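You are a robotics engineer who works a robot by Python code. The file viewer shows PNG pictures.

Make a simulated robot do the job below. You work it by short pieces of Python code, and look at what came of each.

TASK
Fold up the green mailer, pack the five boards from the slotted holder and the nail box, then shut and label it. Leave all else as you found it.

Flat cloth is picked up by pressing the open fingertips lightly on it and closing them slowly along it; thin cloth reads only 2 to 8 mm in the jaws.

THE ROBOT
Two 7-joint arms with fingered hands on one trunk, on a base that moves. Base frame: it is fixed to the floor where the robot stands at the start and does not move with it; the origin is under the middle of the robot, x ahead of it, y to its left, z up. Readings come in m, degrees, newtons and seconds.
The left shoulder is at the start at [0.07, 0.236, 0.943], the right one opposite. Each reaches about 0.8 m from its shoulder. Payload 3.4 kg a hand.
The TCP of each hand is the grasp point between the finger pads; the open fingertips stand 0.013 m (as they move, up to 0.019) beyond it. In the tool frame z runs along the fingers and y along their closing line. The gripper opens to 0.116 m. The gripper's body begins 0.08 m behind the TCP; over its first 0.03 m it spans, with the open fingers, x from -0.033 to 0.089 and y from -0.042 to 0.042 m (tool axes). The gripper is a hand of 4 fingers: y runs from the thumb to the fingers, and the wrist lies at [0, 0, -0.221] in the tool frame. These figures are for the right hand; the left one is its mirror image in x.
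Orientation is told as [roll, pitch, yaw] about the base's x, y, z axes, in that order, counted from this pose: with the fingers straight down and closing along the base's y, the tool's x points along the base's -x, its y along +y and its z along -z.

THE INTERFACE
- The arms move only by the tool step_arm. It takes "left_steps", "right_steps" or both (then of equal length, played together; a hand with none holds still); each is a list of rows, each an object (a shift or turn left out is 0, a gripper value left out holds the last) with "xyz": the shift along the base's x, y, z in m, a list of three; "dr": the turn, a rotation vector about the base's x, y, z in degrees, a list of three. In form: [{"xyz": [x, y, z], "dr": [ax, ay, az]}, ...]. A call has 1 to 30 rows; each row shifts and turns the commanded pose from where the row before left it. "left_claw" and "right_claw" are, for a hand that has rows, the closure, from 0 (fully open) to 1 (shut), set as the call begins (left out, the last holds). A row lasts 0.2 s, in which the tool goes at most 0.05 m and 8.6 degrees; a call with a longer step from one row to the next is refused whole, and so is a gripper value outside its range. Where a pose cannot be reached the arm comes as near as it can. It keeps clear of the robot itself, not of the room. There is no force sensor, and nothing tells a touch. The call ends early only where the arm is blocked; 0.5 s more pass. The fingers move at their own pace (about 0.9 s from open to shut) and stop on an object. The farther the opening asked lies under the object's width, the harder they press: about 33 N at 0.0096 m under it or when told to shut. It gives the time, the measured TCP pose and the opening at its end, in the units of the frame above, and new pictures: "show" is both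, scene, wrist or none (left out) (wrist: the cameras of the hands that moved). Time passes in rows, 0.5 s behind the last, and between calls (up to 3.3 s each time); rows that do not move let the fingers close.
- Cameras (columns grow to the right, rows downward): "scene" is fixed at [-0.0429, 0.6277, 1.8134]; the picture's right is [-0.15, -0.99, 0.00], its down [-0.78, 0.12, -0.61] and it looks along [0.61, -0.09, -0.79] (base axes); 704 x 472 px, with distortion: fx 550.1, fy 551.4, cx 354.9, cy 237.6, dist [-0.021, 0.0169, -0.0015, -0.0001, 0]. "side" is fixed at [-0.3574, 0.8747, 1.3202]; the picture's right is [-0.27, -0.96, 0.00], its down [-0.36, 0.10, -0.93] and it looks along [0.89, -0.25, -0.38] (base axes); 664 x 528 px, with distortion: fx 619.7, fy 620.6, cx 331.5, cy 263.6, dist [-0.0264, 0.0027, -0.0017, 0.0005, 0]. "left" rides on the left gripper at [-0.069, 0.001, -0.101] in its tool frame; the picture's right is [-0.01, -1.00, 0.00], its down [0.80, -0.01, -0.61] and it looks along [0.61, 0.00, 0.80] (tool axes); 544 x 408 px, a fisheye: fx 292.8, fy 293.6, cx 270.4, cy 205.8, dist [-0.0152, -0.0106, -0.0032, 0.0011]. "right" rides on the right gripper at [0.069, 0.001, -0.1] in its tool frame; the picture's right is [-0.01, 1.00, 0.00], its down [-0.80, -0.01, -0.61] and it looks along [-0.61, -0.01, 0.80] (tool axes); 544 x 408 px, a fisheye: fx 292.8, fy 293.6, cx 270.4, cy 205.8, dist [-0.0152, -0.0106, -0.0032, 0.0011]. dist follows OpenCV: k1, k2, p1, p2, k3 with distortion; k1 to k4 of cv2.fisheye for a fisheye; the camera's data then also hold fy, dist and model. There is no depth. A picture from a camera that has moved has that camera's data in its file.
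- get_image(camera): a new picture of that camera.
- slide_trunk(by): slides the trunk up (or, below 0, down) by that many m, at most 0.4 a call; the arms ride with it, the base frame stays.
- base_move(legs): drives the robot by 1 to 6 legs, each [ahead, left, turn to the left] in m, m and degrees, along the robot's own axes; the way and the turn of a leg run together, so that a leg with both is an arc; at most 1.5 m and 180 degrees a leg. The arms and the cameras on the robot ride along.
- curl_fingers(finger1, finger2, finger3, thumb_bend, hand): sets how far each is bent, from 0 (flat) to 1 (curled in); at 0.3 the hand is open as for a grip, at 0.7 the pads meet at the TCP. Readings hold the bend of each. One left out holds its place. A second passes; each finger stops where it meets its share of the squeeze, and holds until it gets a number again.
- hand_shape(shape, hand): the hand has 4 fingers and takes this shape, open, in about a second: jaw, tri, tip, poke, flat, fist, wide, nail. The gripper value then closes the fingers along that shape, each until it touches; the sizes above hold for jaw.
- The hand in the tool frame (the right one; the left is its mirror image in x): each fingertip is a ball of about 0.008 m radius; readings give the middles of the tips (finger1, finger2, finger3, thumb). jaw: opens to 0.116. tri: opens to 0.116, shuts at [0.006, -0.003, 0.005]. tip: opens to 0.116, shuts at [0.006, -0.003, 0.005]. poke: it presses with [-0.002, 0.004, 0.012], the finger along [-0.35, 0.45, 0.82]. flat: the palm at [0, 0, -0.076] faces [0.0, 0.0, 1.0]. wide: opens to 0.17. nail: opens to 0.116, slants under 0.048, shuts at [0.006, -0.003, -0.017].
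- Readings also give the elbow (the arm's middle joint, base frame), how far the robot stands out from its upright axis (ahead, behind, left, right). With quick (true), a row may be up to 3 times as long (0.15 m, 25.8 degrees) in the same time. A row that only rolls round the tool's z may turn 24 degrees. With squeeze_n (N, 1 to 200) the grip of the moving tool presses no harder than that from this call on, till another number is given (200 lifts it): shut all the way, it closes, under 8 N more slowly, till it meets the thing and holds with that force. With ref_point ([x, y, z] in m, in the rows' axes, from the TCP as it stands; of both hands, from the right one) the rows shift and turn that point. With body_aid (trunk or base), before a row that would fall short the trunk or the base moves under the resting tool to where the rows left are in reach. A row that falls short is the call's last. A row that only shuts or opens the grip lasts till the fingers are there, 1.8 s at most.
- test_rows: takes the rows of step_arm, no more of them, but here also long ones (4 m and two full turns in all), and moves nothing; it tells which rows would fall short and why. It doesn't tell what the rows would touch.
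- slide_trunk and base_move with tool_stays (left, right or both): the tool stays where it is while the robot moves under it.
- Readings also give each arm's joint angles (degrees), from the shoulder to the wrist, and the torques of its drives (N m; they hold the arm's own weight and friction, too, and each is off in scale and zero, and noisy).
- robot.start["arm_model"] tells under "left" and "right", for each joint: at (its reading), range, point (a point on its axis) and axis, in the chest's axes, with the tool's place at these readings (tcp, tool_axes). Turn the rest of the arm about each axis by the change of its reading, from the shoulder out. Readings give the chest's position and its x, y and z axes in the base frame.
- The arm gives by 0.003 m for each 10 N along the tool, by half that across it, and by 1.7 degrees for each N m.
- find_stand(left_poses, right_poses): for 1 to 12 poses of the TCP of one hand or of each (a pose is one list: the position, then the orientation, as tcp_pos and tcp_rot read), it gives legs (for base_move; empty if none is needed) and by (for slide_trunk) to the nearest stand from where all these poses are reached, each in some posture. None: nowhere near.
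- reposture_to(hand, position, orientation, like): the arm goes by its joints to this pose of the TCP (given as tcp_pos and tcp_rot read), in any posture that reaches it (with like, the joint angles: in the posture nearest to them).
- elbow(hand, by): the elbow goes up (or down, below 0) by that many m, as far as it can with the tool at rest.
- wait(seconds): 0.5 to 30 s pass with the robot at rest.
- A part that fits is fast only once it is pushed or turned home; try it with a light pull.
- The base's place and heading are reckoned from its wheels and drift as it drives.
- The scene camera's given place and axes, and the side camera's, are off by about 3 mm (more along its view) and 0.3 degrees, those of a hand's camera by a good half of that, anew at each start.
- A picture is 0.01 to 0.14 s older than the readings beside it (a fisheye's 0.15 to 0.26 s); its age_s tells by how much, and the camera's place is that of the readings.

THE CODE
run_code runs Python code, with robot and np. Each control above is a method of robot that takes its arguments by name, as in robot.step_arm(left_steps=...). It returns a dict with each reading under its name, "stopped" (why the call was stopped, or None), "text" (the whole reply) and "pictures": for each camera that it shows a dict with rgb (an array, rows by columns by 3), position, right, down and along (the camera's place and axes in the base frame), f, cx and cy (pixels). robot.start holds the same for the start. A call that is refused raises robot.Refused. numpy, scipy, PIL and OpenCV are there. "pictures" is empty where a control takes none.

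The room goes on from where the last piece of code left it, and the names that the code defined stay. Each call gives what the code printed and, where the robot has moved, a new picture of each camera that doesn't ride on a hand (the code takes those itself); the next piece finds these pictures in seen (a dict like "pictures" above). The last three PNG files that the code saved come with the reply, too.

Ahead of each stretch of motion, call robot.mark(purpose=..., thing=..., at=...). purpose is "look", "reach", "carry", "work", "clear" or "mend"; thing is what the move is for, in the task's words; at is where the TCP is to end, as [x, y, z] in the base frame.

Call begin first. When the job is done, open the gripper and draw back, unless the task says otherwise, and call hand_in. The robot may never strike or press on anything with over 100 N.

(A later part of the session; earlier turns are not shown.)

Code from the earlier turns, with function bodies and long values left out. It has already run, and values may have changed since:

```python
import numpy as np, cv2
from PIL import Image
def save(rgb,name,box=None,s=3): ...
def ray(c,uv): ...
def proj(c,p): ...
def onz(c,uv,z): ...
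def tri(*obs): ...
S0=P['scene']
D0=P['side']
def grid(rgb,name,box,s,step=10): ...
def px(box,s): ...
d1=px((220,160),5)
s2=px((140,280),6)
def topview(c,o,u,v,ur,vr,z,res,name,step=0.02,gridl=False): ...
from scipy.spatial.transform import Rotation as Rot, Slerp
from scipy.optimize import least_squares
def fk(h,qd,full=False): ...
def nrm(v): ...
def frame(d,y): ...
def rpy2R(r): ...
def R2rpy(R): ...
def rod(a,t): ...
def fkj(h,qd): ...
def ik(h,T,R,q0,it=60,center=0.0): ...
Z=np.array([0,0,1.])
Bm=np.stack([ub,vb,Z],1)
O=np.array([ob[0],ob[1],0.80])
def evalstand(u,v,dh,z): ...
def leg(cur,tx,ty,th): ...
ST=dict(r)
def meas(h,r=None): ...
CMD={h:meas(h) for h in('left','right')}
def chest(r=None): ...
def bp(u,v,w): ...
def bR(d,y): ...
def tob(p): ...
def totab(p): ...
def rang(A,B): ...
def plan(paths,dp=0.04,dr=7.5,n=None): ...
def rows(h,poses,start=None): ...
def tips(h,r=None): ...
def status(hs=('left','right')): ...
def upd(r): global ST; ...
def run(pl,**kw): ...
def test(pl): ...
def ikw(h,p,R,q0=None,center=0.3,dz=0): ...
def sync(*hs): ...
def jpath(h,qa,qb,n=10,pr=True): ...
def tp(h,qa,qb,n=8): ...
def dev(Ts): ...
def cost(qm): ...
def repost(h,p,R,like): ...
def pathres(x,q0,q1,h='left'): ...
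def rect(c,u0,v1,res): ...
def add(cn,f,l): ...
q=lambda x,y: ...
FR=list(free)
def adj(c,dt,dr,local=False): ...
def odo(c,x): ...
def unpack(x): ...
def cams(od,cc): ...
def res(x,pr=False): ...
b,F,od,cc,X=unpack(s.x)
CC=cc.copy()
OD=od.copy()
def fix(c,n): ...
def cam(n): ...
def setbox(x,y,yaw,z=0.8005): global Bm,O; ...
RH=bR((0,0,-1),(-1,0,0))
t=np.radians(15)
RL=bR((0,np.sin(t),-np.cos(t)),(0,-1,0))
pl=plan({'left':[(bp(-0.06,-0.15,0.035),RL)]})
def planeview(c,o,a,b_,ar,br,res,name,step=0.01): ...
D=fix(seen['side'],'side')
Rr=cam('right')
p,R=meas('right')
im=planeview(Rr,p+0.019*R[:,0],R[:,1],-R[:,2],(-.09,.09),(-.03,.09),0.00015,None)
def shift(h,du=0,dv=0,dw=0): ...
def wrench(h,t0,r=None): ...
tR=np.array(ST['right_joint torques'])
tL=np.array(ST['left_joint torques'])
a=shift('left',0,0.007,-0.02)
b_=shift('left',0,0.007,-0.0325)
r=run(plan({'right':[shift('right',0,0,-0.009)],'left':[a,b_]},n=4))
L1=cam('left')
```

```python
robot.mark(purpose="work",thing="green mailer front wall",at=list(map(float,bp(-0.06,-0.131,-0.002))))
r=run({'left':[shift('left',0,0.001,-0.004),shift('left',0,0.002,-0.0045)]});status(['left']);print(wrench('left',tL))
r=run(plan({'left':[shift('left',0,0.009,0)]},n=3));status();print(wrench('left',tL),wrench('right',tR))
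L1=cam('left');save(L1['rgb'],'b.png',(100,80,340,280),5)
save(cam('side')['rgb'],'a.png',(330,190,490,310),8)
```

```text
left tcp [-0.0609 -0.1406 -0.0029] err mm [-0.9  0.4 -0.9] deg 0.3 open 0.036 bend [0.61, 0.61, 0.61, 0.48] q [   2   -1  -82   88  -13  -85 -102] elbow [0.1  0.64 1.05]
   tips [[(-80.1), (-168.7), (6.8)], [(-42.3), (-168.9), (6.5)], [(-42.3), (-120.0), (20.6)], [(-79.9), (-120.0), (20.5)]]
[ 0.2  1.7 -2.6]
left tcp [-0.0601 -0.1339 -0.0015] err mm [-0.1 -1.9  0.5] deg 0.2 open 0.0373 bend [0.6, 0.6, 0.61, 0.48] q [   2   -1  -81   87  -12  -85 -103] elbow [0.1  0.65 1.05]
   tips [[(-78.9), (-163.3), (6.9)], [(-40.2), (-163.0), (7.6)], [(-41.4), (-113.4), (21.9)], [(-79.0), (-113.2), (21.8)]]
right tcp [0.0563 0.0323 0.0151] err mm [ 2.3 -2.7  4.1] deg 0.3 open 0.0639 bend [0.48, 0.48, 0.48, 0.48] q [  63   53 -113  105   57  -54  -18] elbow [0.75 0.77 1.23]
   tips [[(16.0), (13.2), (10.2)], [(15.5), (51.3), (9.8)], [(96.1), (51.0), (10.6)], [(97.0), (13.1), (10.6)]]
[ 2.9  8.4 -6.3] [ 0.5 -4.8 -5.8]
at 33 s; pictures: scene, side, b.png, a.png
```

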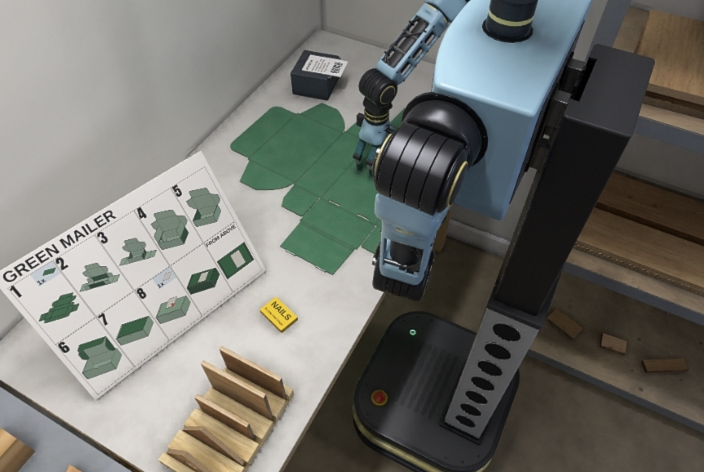

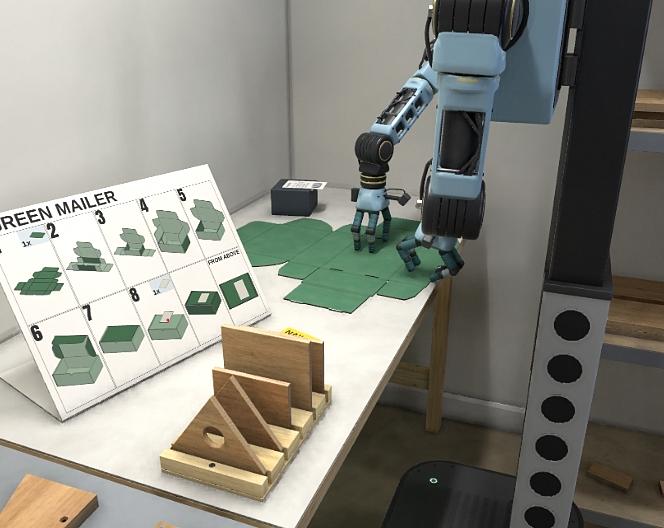

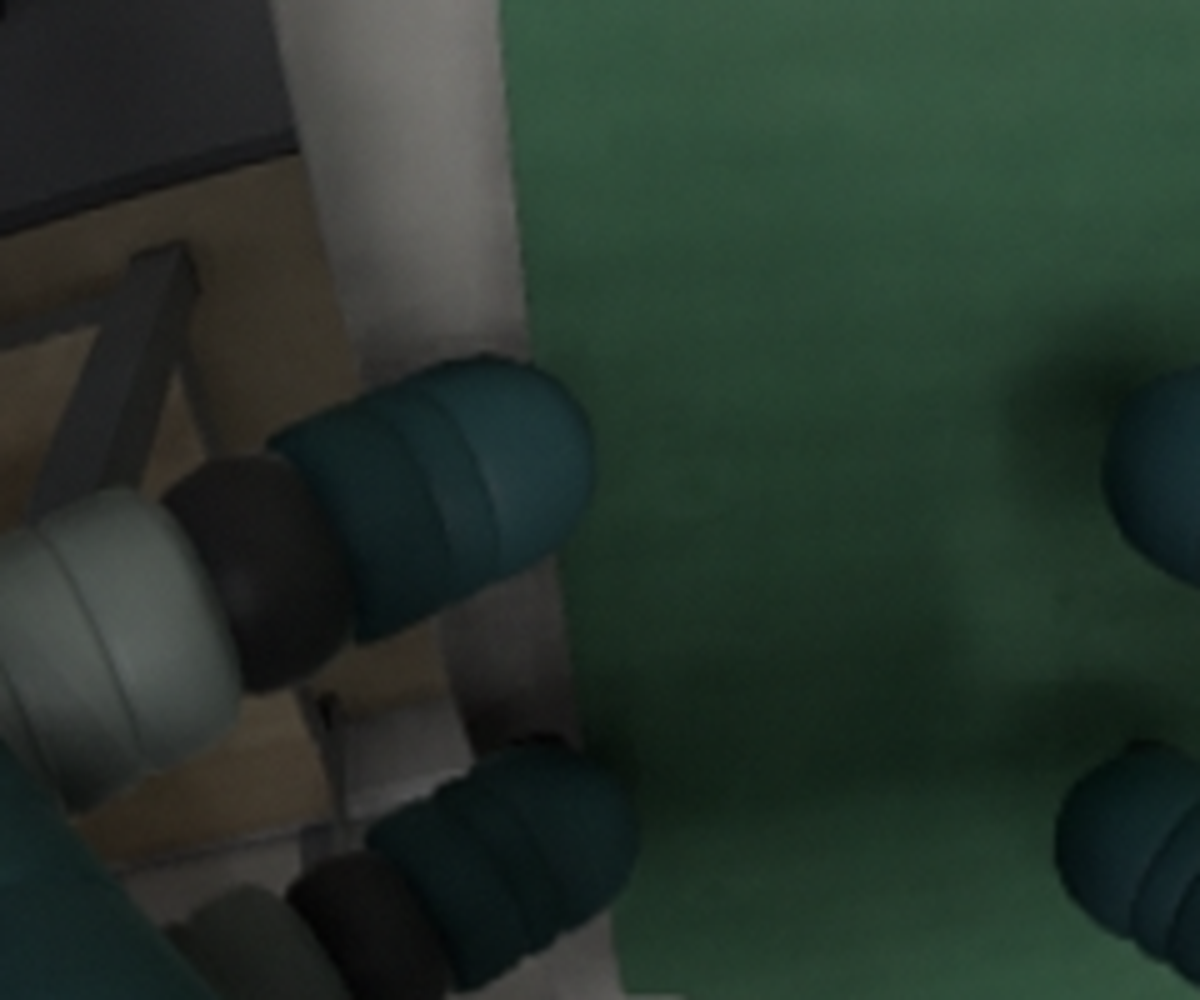

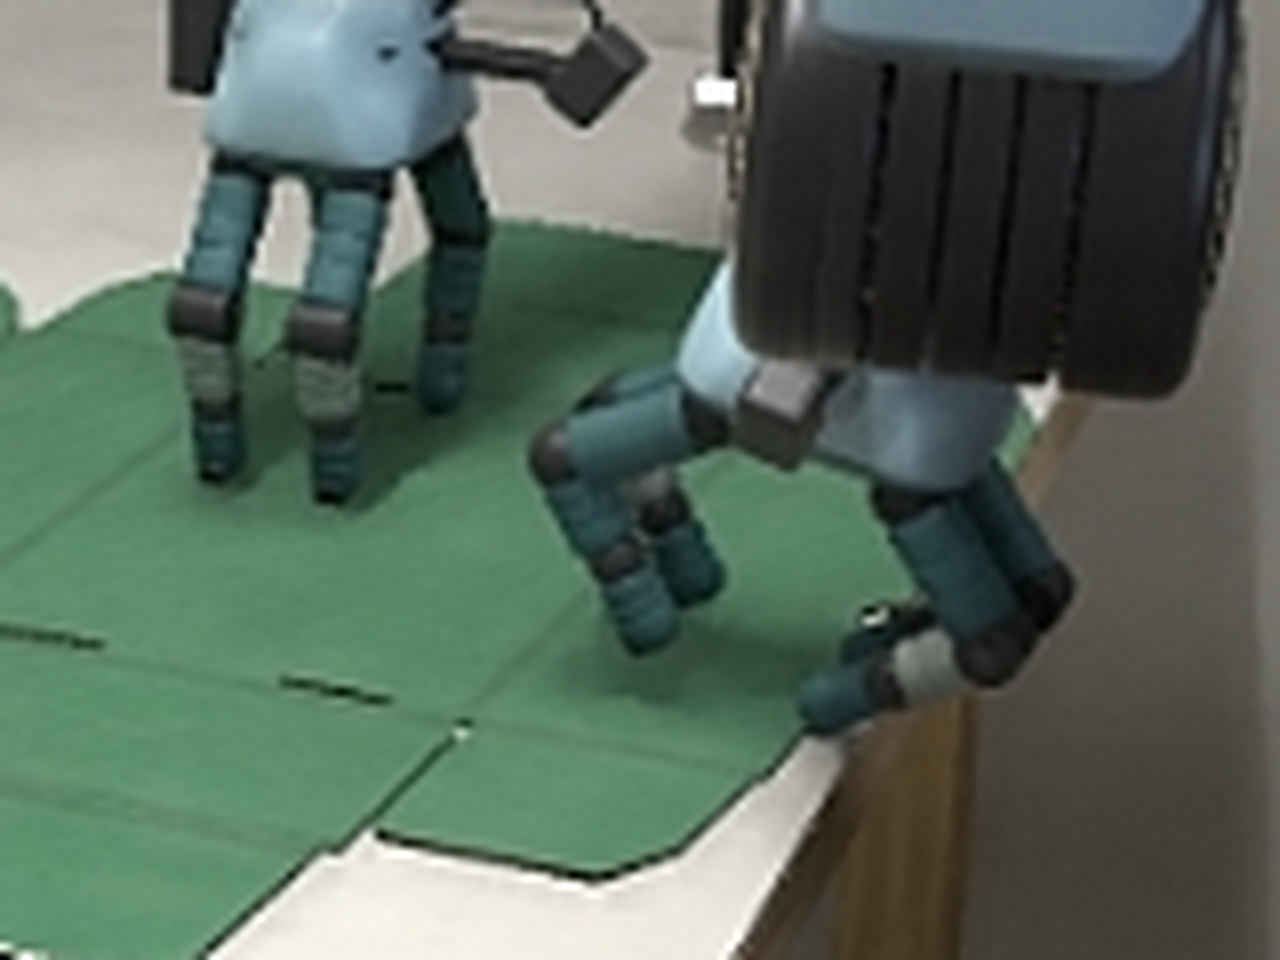

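```python
r=run({'left':[shift('left',0,0.001,0.003),shift('left',0,0.0015,0.007),shift('left',0,0.002,0.011),shift('left',0,0.0025,0.015)]});status();print(wrench('left',tL),wrench('right',tR))
L1=cam('left');save(L1['rgb'],'b.png',None,2.3)
save(cam('side')['rgb'],'a.png',(330,190,490,310),8)
```

```text
left tcp [-0.0615 -0.1303  0.0125] err mm [-1.5 -0.8 -0.5] deg 0.3 open 0.0361 bend [0.61, 0.61, 0.61, 0.48] q [   3   -1  -81   90  -12  -88 -104] elbow [0.1  0.64 1.05]
   tips [[(-80.8), (-159.5), (22.3)], [(-43.1), (-158.3), (22.4)], [(-43.0), (-109.7), (36.0)], [(-80.6), (-109.7), (35.9)]]
right tcp [0.056  0.0326 0.0152] err mm [ 2.  -2.4  4.2] deg 0.3 open 0.0636 bend [0.48, 0.48, 0.48, 0.47] q [  63   53 -113  105   57  -54  -18] elbow [0.75 0.78 1.23]
   tips [[(15.8), (13.5), (10.0)], [(16.6), (51.8), (11.3)], [(94.2), (52.3), (10.8)], [(95.8), (13.6), (10.5)]]
[ 1.8  1.3 -1. ] [ 0.2 -1.5 -8.7]
at 34 s; pictures: scene, side, b.png, a.png
```

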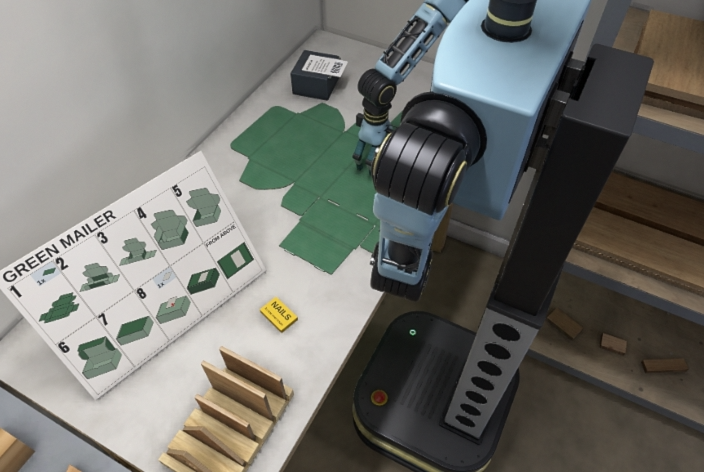

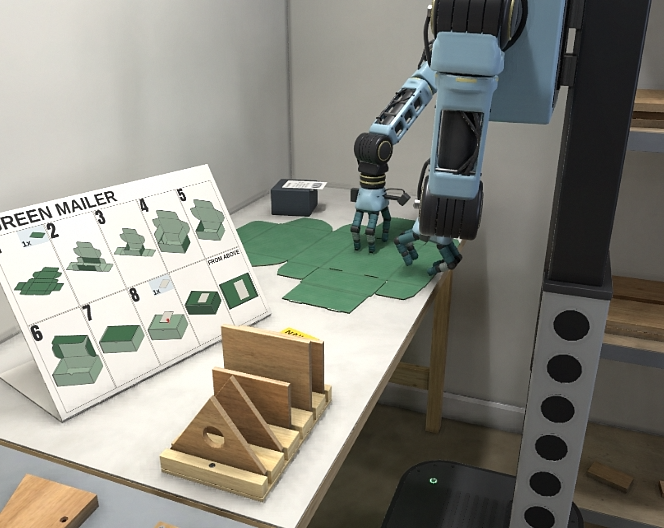

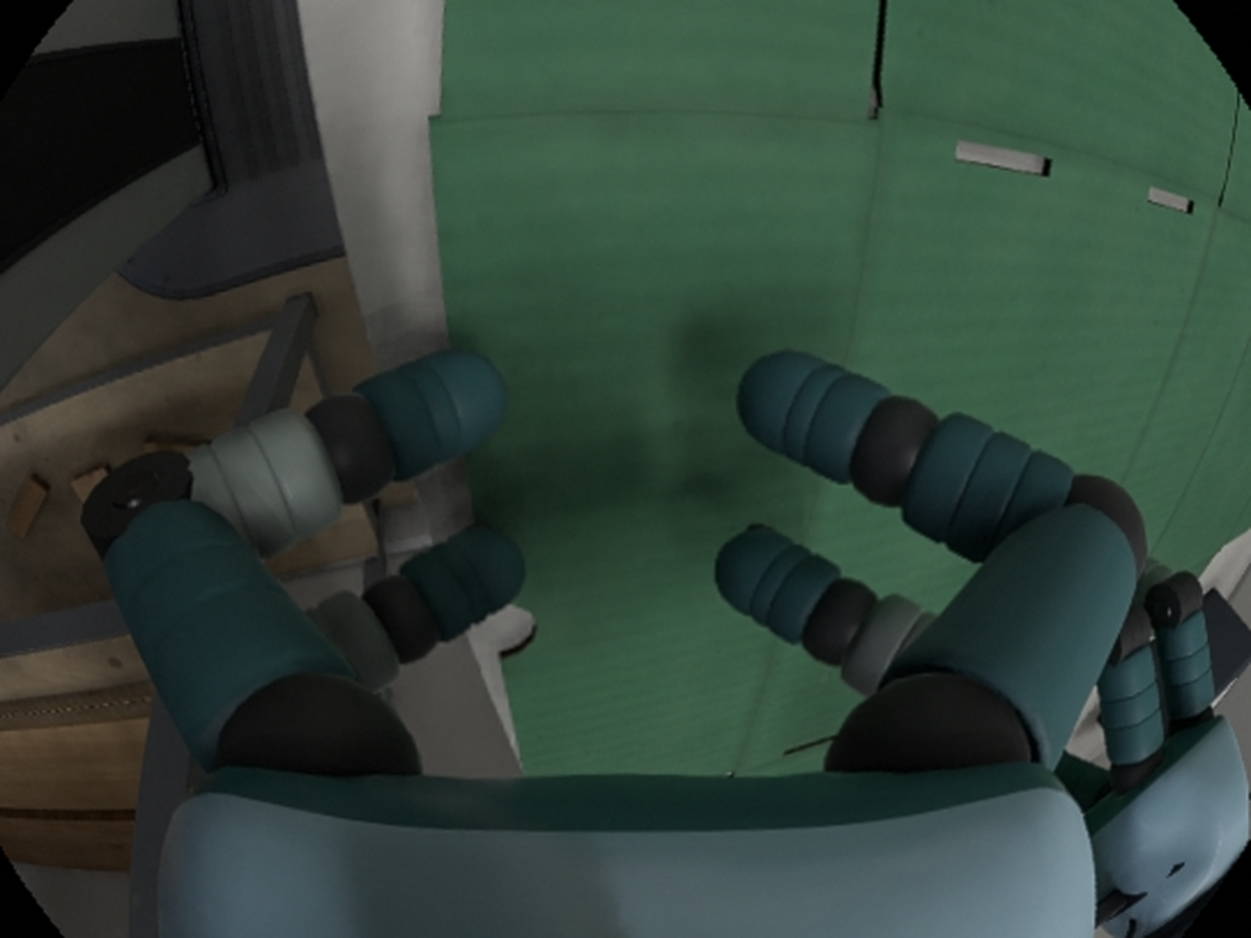

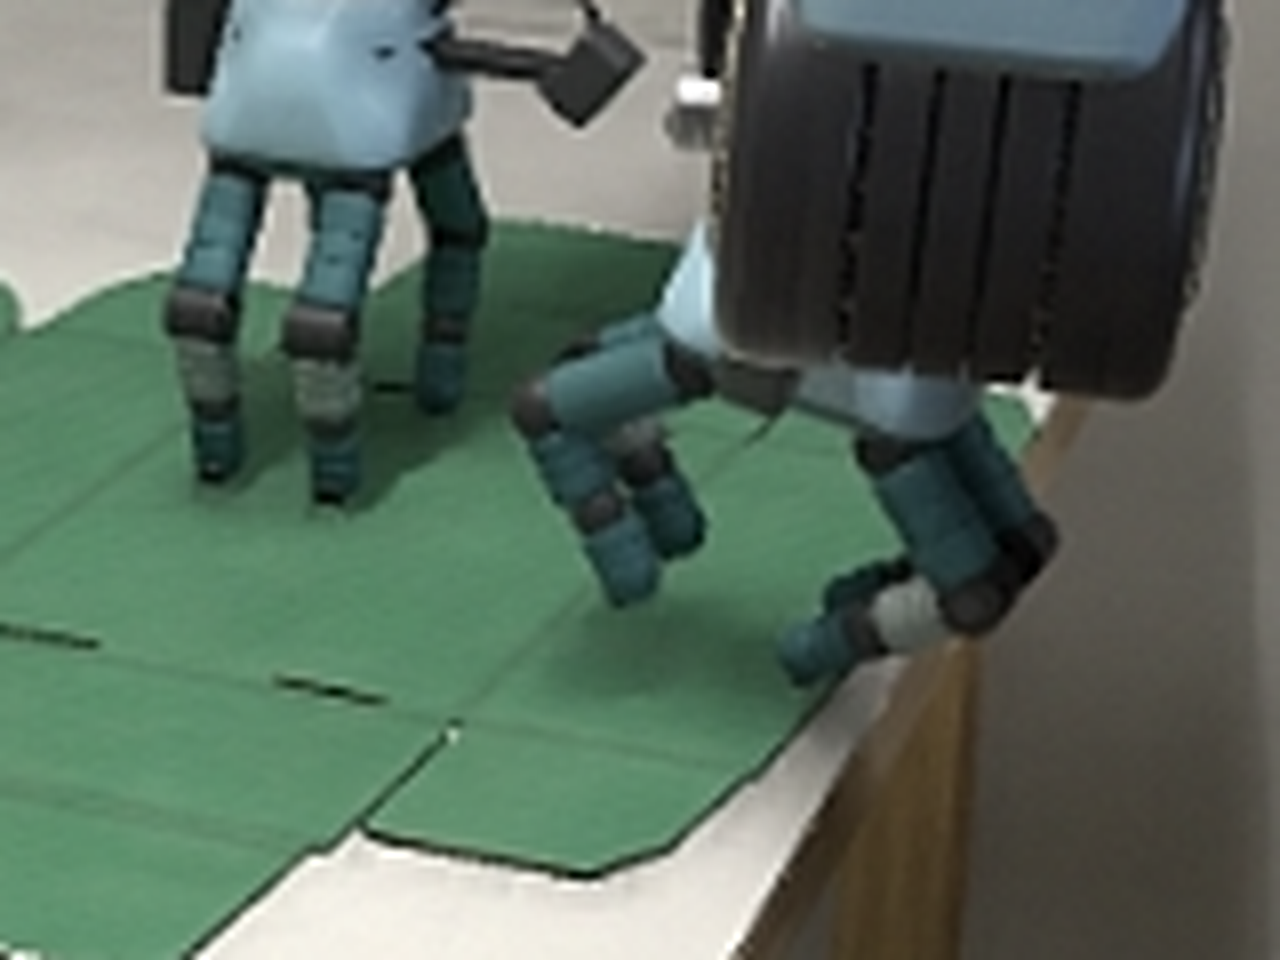

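```python
S0f=fix(S0,'scene');D0f=fix(D0,'side')
e1=onz(S0f,(503.5,84.5),0.8005); e2=onz(S0f,s2(836,1150),0.8005)
UT=nrm(e1-e2);VT=np.array([-UT[1],UT[0],0]);TYAW=np.degrees(np.arctan2(UT[1],UT[0]));EV=e1@VT
print(TYAW,EV,tob(e1),tob(e2),'centre from edge',O@VT-EV,O@UT)
TH=0.0028
def rx(a):return Rot.from_rotvec([np.radians(a),0,0]).as_matrix()
def ry(a):return Rot.from_rotvec([0,np.radians(a),0]).as_matrix()
def rz(a):return Rot.from_rotvec([0,0,np.radians(a)]).as_matrix()
HV=0.0785;HU=0.1200;HT=0.0825;EU=0.1165
def model(A):
    """panels as polygons in the box frame; A: fold angles"""
    g=lambda k:A.get(k,0.);out={}
    def child(T,pt,R): # T=(R0,t0) maps flat coordinates; fold about the line through pt
        pt=np.array([pt[0],pt[1],TH/2]);return (T[0]@R,T[0]@(pt-R@pt)+T[1])
    def put(n,T,poly): out[n]=np.array([T[0]@np.array([x,y,TH/2])+T[1] for x,y in poly]);out['T'+n]=T
    B=(rx(g('pitch')),np.zeros(3));e=np.array([0,g('edge'),0]);B=(B[0],e-B[0]@e)
    put('base',B,[(-HU,-HV),(HU,-HV),(HU,HV),(-HU,HV)])
    for n,s in(('F',-1),('B',1)):
        T=child(B,(0,s*HV),rx(s*g(n)));put(n,T,[(-EU,s*HV),(EU,s*HV),(EU,s*(HV+HT)),(-EU,s*(HV+HT))])
        for m,k in(('L',-1),('R',1)):
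            put('e'+n+m,child(T,(k*EU,0),ry(-k*g('e'+n+m))),[(k*EU,s*.082),(k*.187,s*.082),(k*.191,s*.086),(k*.191,s*.143),(k*.168,s*.155),(k*EU,s*.158)])
    T=child(out['TB'],(0,HV+HT),rx(g('lid')));put('lid',T,[(-.1095,HV+HT),(.1095,HV+HT),(.1095,.315),(-.1095,.315)])
    put('tuck',child(T,(0,.315),rx(g('tuck'))),[(-.105,.315),(.105,.315),(.105,.372),(.099,.386),(.085,.392),(-.085,.392),(-.099,.386),(-.105,.372)])
    for m,k in(('L',-1),('R',1)):
        put('d'+m,child(T,(k*.1095,0),ry(-k*g('d'+m))),[(k*.1095,.164),(k*.128,.168),(k*.146,.181),(k*.165,.202),(k*.182,.229),(k*.182,.282),(k*.1095,.308)])
        T1=child(B,(k*HU,0),ry(-k*g('o'+m)));put('o'+m,T1,[(k*HU,-.08),(k*.2025,-.08),(k*.2025,.08),(k*HU,.08)])
        T2=child(T1,(k*.2025,0),ry(-k*g('s'+m)));put('s'+m,T2,[(k*.2025,-.076),(k*.2095,-.076),(k*.2095,.076),(k*.2025,.076)])
        T3=child(T2,(k*.2095,0),ry(-k*g('i'+m)));put('i'+m,T3,[(k*.2095,-.076),(k*.2905,-.0725),(k*.2905,.0725),(k*.2095,.076)])
    return out
ANG={}
def overlay(c,name,A=None,box=None,s=2.3,gamma=1,col=(255,0,0)):
    im=Image.fromarray((255*(np.asarray(c['rgb'])/255.)**gamma).astype(np.uint8));box=box or (0,0,im.width,im.height);im=im.crop(box);im=np.array(im.resize((int(im.width*s),int(im.height*s)),Image.BICUBIC))
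    if A is not False:
      for k,p in model(ANG if A is None else A).items():
        if k[0]=='T':continue
        q=np.vstack([np.linspace(a,b,12) for a,b in zip(p,np.roll(p,-1,0))])@Bm.T+O
        ok=(q-c['position'])@c['along']>0.005;uv=(proj(c,q)+.5-box[:2])*s
        for i in range(len(q)-1):
            if ok[i] and ok[i+1] and i%2==0: cv2.line(im,tuple(np.int32(uv[i]*8)),tuple(np.int32(uv[i+1]*8)),col,1,cv2.LINE_AA,3)
    Image.fromarray(im).save(name)
overlay(L1,'a.png');Rr=cam('right');overlay(Rr,'b.png')
print(tob(onz(L1,q(317,145),0.8005)),tob(onz(L1,q(345,255),0.8005)))
```

```text
-37.76437207490053 0.7156436147665263 [ 0.5457 -0.1223  0.    ] [-0.6836 -0.2245  0.    ] centre from edge 0.1670667893097898 0.46160255478881446
[-0.116  -0.1771  0.    ] [-0.0963 -0.1749  0.    ]
at 34 s; pictures: a.png, b.png
```

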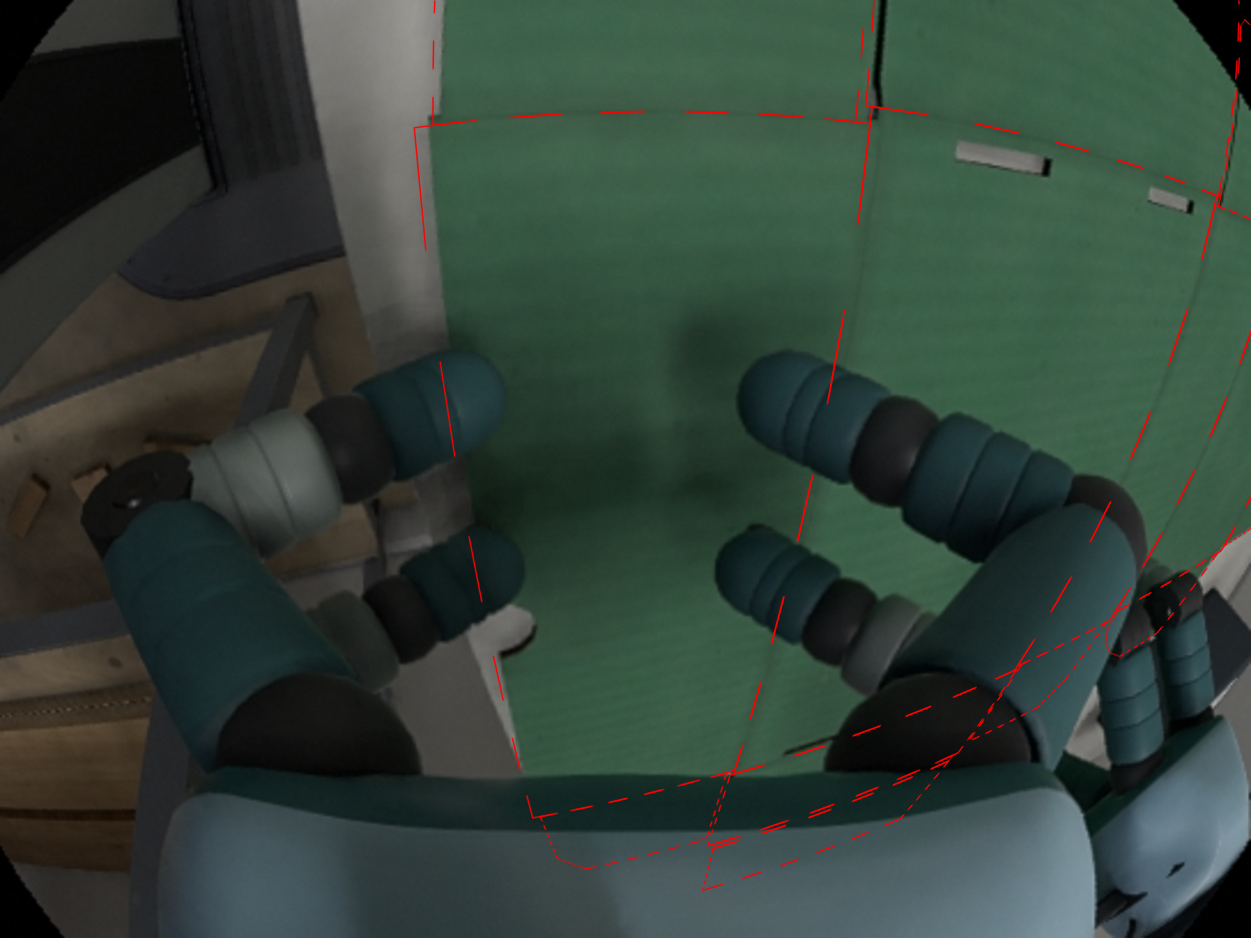

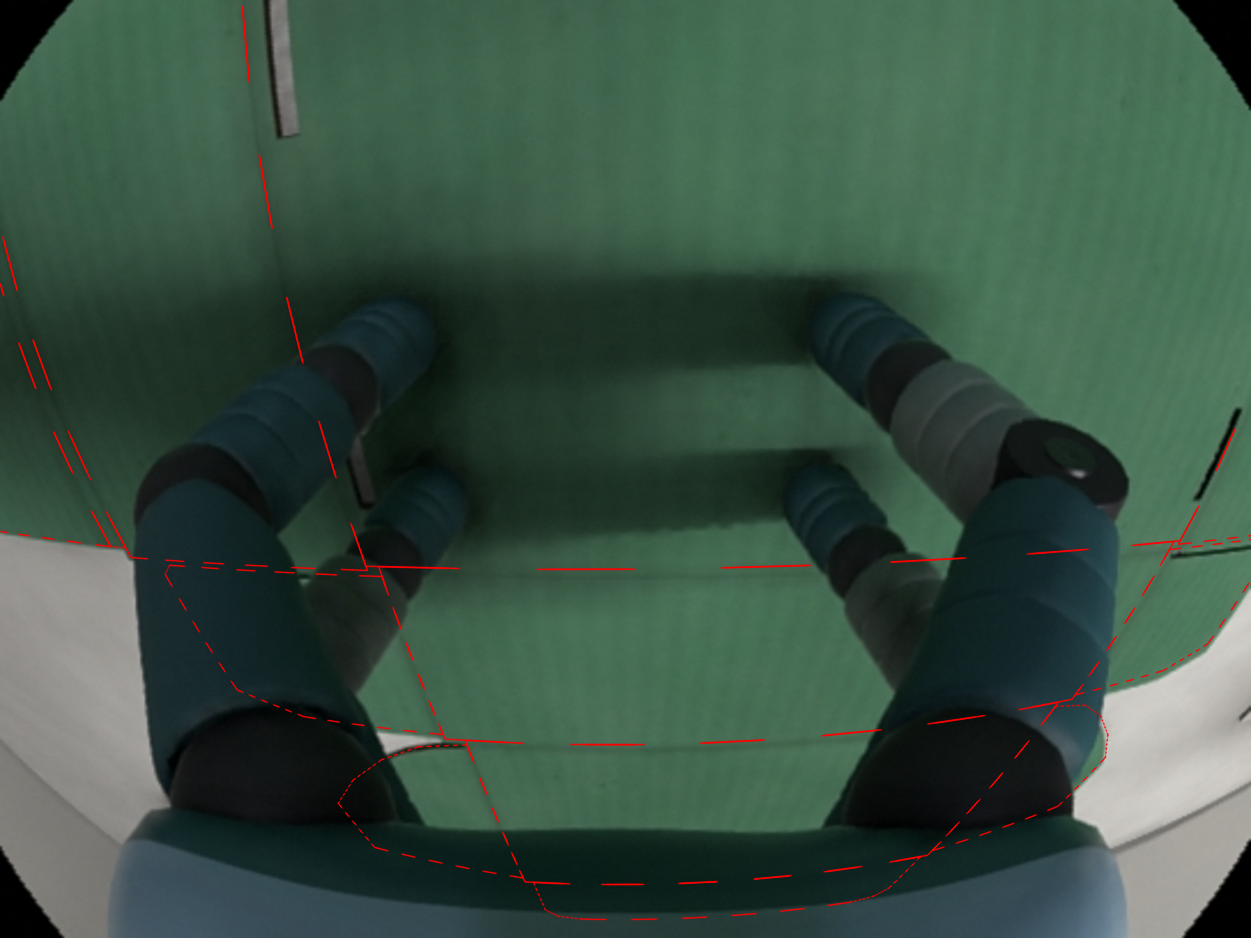

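```python
def totab(p): return np.array([p@UT,p@VT,p[2]])
def tipoff(h,pair,r=None):
    t=np.array((r or ST)[h+'_fingertips']);return t[:2].mean(0) if pair>0 else t[2:].mean(0)
def at(c_,R,off): return (bp(*c_)-R@off,R)
def carry(pose,O0,B0,O1,B1): return (O1+B1@B0.T@(pose[0]-O0),B1@B0.T@pose[1])
Oo,Bo=O+Bm@np.array([0,0.001,0]),Bm@rz(-0.5)
n=0.452*UT+(EV+0.133)*VT;setbox(n[0],n[1],TYAW)
tgtR=carry(CMD['right'],Oo,Bo,O,Bm)
def tiltF(t): t=np.radians(t);return bR((0,np.sin(t),-np.cos(t)),(0,-1,0))
offL=tipoff('left',1);print(offL)
wl=[at((-0.06,-0.170,0.03),tiltF(28),offL),at((-0.06,-0.177,0.012),tiltF(35),offL)]
pl=plan({'right':[tgtR],'left':wl},n=7);test(pl)
robot.mark(purpose="work",thing="green mailer (draw it over the table's edge)",at=list(map(float,tgtR[0])))
r=run(pl);status()
L1=cam('left');overlay(L1,'a.png');overlay(cam('side'),'b.png',box=(220,160,500,330),s=5)
```

```text
[-0.0006  0.0251 -0.0169]
every row is in reach
left fingertips at the last pose, as now bent (base frame): [[0.707, 0.302, 0.813], [0.737, 0.279, 0.813], [0.762, 0.312, 0.842], [0.732, 0.335, 0.842]]
right fingertips at the last pose, as now bent (base frame): [[0.898, 0.395, 0.807], [0.921, 0.425, 0.808], [0.984, 0.377, 0.807], [0.961, 0.346, 0.807]]
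left tcp [-0.0593 -0.1452  0.0131] err mm [0.1 1.5 0.6] deg 0.2 open 0.0359 bend [0.61, 0.61, 0.61, 0.48] q [ -4  -2 -96  82 -38 -89 -82] elbow [0.09 0.61 1.05]
   tips [[(-78.6), (-176.0), (12.4)], [(-40.9), (-175.0), (12.9)], [(-40.8), (-133.9), (42.2)], [(-78.4), (-133.8), (42.1)]]
right tcp [0.056  0.0364 0.0154] err mm [2.3 2.  4.4] deg 0.5 open 0.0636 bend [0.48, 0.48, 0.48, 0.48] q [  62   54 -114  110   52  -55  -17] elbow [0.73 0.79 1.23]
   tips [[(16.5), (16.9), (10.7)], [(15.8), (55.1), (11.3)], [(96.2), (55.6), (11.7)], [(96.4), (17.3), (11.2)]]
at 36 s; pictures: scene, side, a.png, b.png
```

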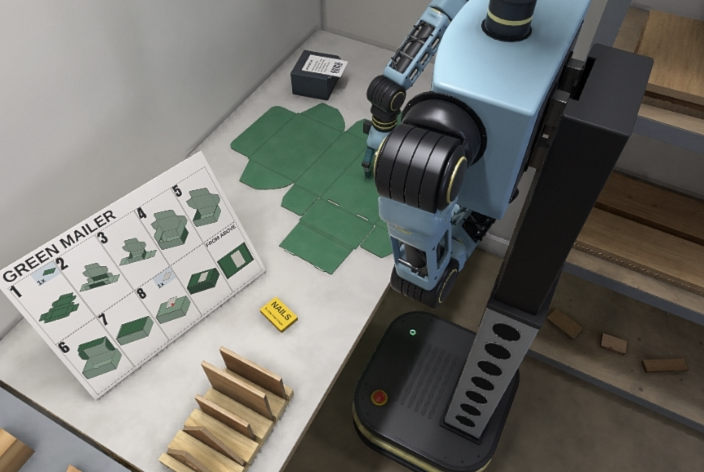

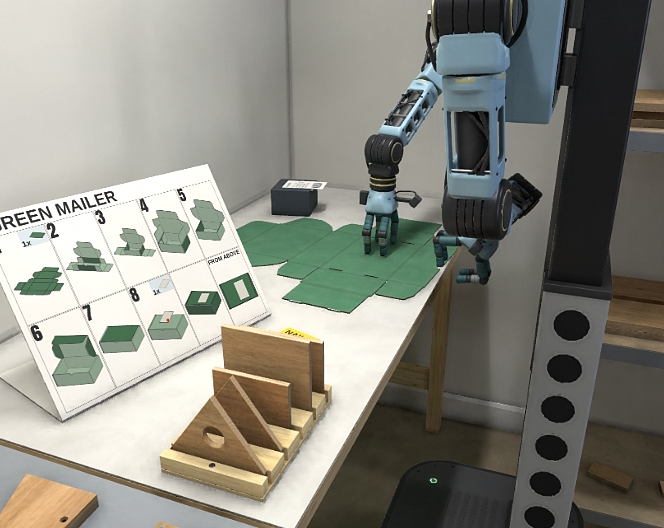

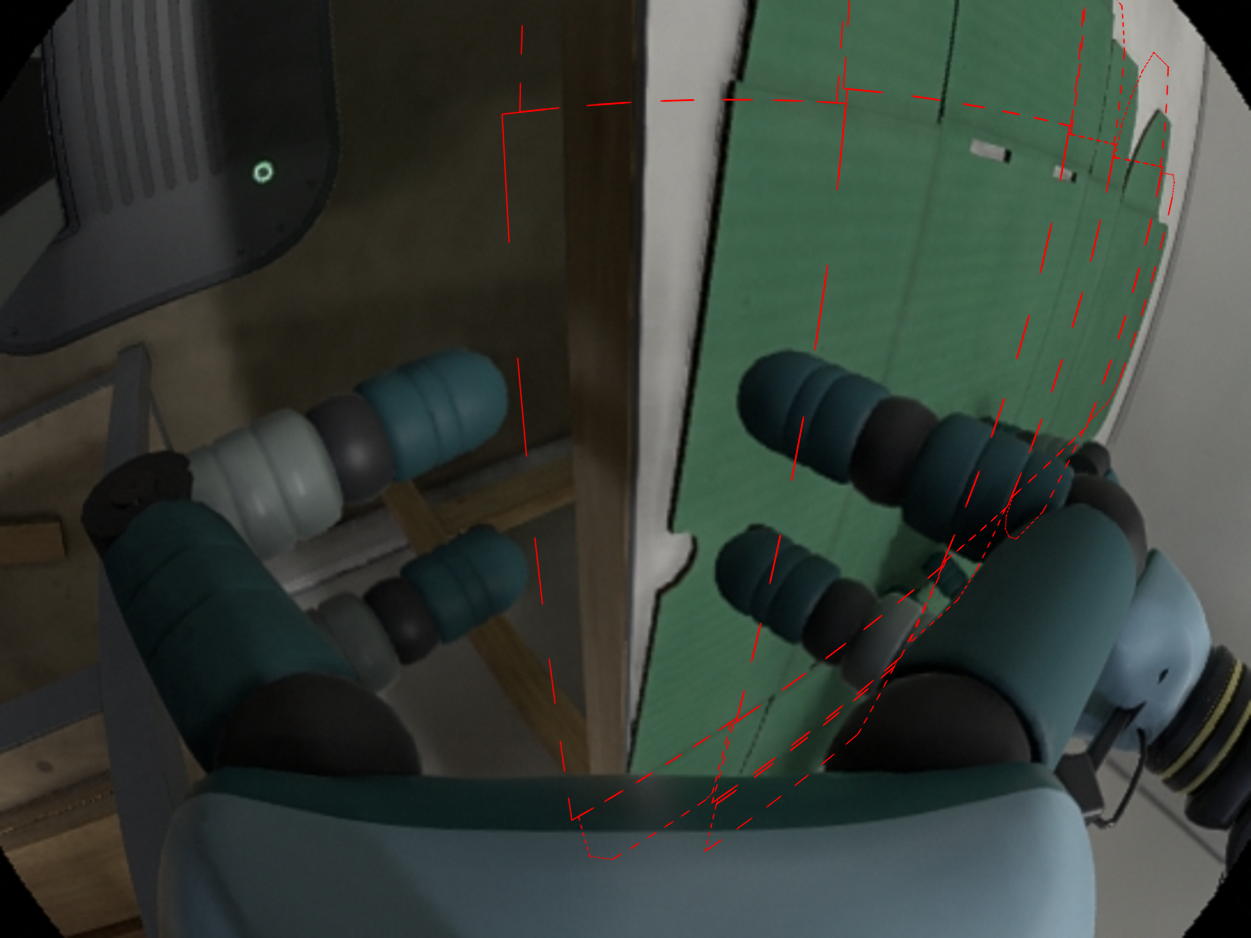

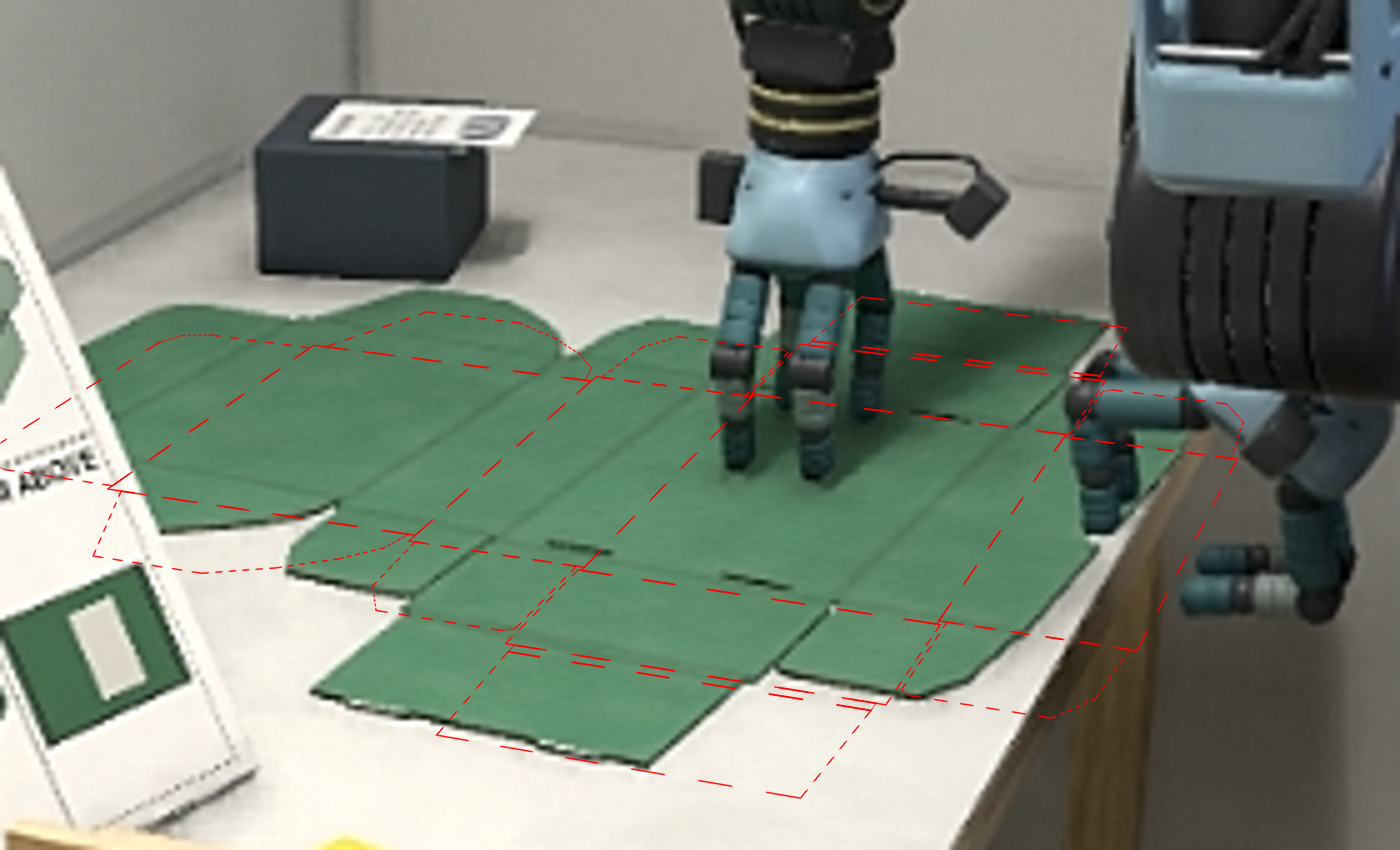

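```python
print(wrench('right',tR))
On,Bn=O.copy(),Bm.copy()
O,Bm=Oo,Bo
Rr=cam('right')
def fitpose(obs,z=None,pr=True):
    """obs: (cam,uv,point in box frame) -> sets the box pose"""
    def f(x):
        B=rz(x[2]);return np.concatenate([proj(c_,np.array([x[0],x[1],O[2]])+B@np.array(p))-np.array(uv) for c_,uv,p in obs])
    s=least_squares(f,[O[0],O[1],np.degrees(np.arctan2(Bm[1,0],Bm[0,0]))],x_scale=[.001,.001,.3]);old=O.copy();oy=np.degrees(np.arctan2(Bm[1,0],Bm[0,0]));setbox(*s.x,O[2])
    if pr:print('moved',(Bm.T@(O-old)*1000).round(1),'yaw',round(s.x[2]-oy,2),'table u',round(O@UT,4),'from edge',round(O@VT-EV,4),'rel yaw',round(s.x[2]-TYAW,2),'res',f(s.x).round(1))
D=cam('side')
fitpose([(D,d1(311,691),(-.2905,.0725,TH)),(D,d1(649,764),(-.2905,-.0725,TH)),(D,d1(1106,321),(.2905,-.0725,TH)),(L1,q(733,82),(-EU,-.161,TH)),(L1,q(970,148),(-.114,-.058,TH)),(L1,q(1010,156),(-.114,-.0253,TH))])
RH=bR((0,0,-1),(-1,0,0))
robot.mark(purpose="mend",thing="green mailer (draw it over the table's edge)",at=list(map(float,bp(0.04,0.035,0.01))))
r=run({'right':[shift('right',0,0,0.012),(bp(0.038,0.02,0.027),RH),(bp(0.038,0.035,0.024),RH)]},right_claw=0.12);tR=np.array(ST['right_joint torques']);status(['right'])
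r=run({'right':[(bp(0.038,0.035,0.014),RH),(bp(0.038,0.035,0.0095),RH)]});status(['right']);print(wrench('right',tR))
```

```text
[ -1.9  -8.7 -12.3]
moved [ 1.5 -0.9  0. ] yaw -0.0 table u 0.4631 from edge 0.167 rel yaw -5.25 res [ 0.6 -0.7 -0.1 -0.6  1.4  0.1 -0.7  0.9  1.8 -1.4  1.6  0.1]
right tcp [0.04   0.0325 0.0257] err mm [ 2.  -2.5  1.7] deg 0.2 open 0.1016 bend [0.35, 0.35, 0.35, 0.35] q [  63   52 -111  107   57  -56  -16] elbow [0.72 0.8  1.23]
   tips [[(-18.4), (14.1), (21.3)], [(-19.4), (51.8), (20.9)], [(99.5), (51.4), (21.1)], [(98.6), (13.7), (21.0)]]
right tcp [0.0398 0.0335 0.0139] err mm [ 1.8 -1.5  4.4] deg 0.1 open 0.1015 bend [0.35, 0.35, 0.34, 0.35] q [  62   51 -111  104   56  -55  -16] elbow [0.72 0.8  1.22]
   tips [[(-18.6), (15.1), (9.4)], [(-18.9), (52.2), (9.4)], [(99.7), (52.7), (9.8)], [(99.4), (15.0), (9.8)]]
[ 0.4 -1.4 -8.4]
at 39 s; pictures: scene, side
```

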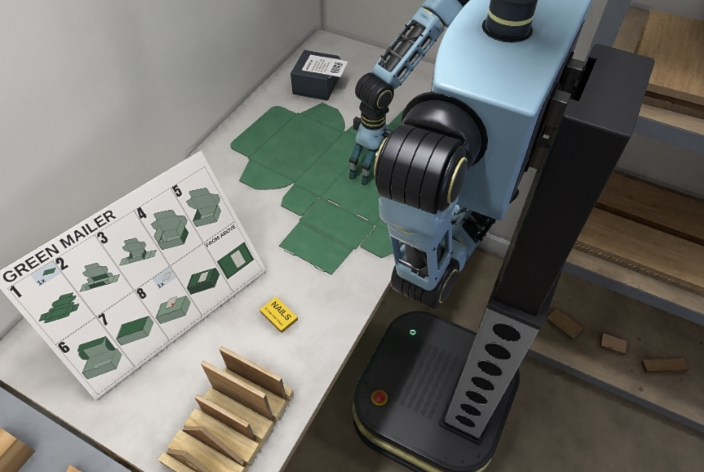

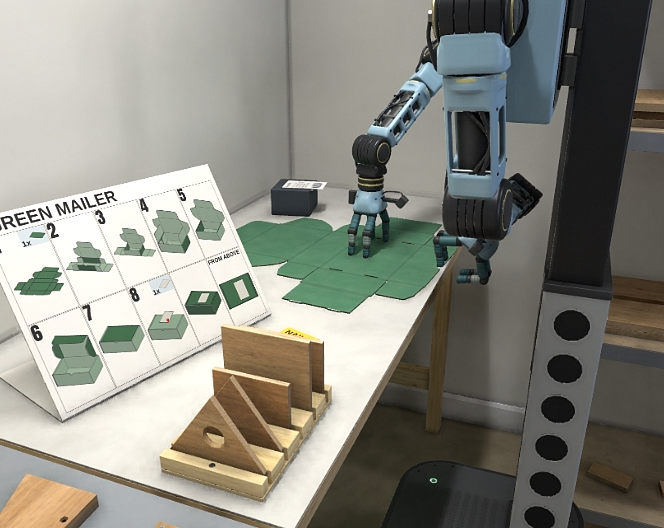

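```python
Oo,Bo=O.copy(),Bm.copy();O,Bm=On.copy(),Bn.copy()
tgtR=carry((CMD['right'][0]-0.001*Z,CMD['right'][1]),Oo,Bo,O,Bm)
robot.mark(purpose="work",thing="green mailer (draw it over the table's edge)",at=list(map(float,tgtR[0])))
r=run(plan({'right':[tgtR]},n=6));status(['right']);print(wrench('right',tR))
L1=cam('left');overlay(L1,'a.png');D=cam('side');overlay(D,'b.png',box=(220,160,500,330),s=5)
```

```text
right tcp [0.0407 0.0369 0.0134] err mm [2.7 1.9 4.9] deg 0.4 open 0.1028 bend [0.35, 0.35, 0.35, 0.34] q [  62   51 -114  109   51  -56  -14] elbow [0.72 0.8  1.22]
   tips [[(-17.7), (18.5), (8.7)], [(-18.0), (55.6), (8.9)], [(98.6), (55.5), (8.4)], [(100.2), (18.5), (7.9)]]
[ -3.7  -7.5 -18.9]
at 41 s; pictures: scene, side, a.png, b.png
```

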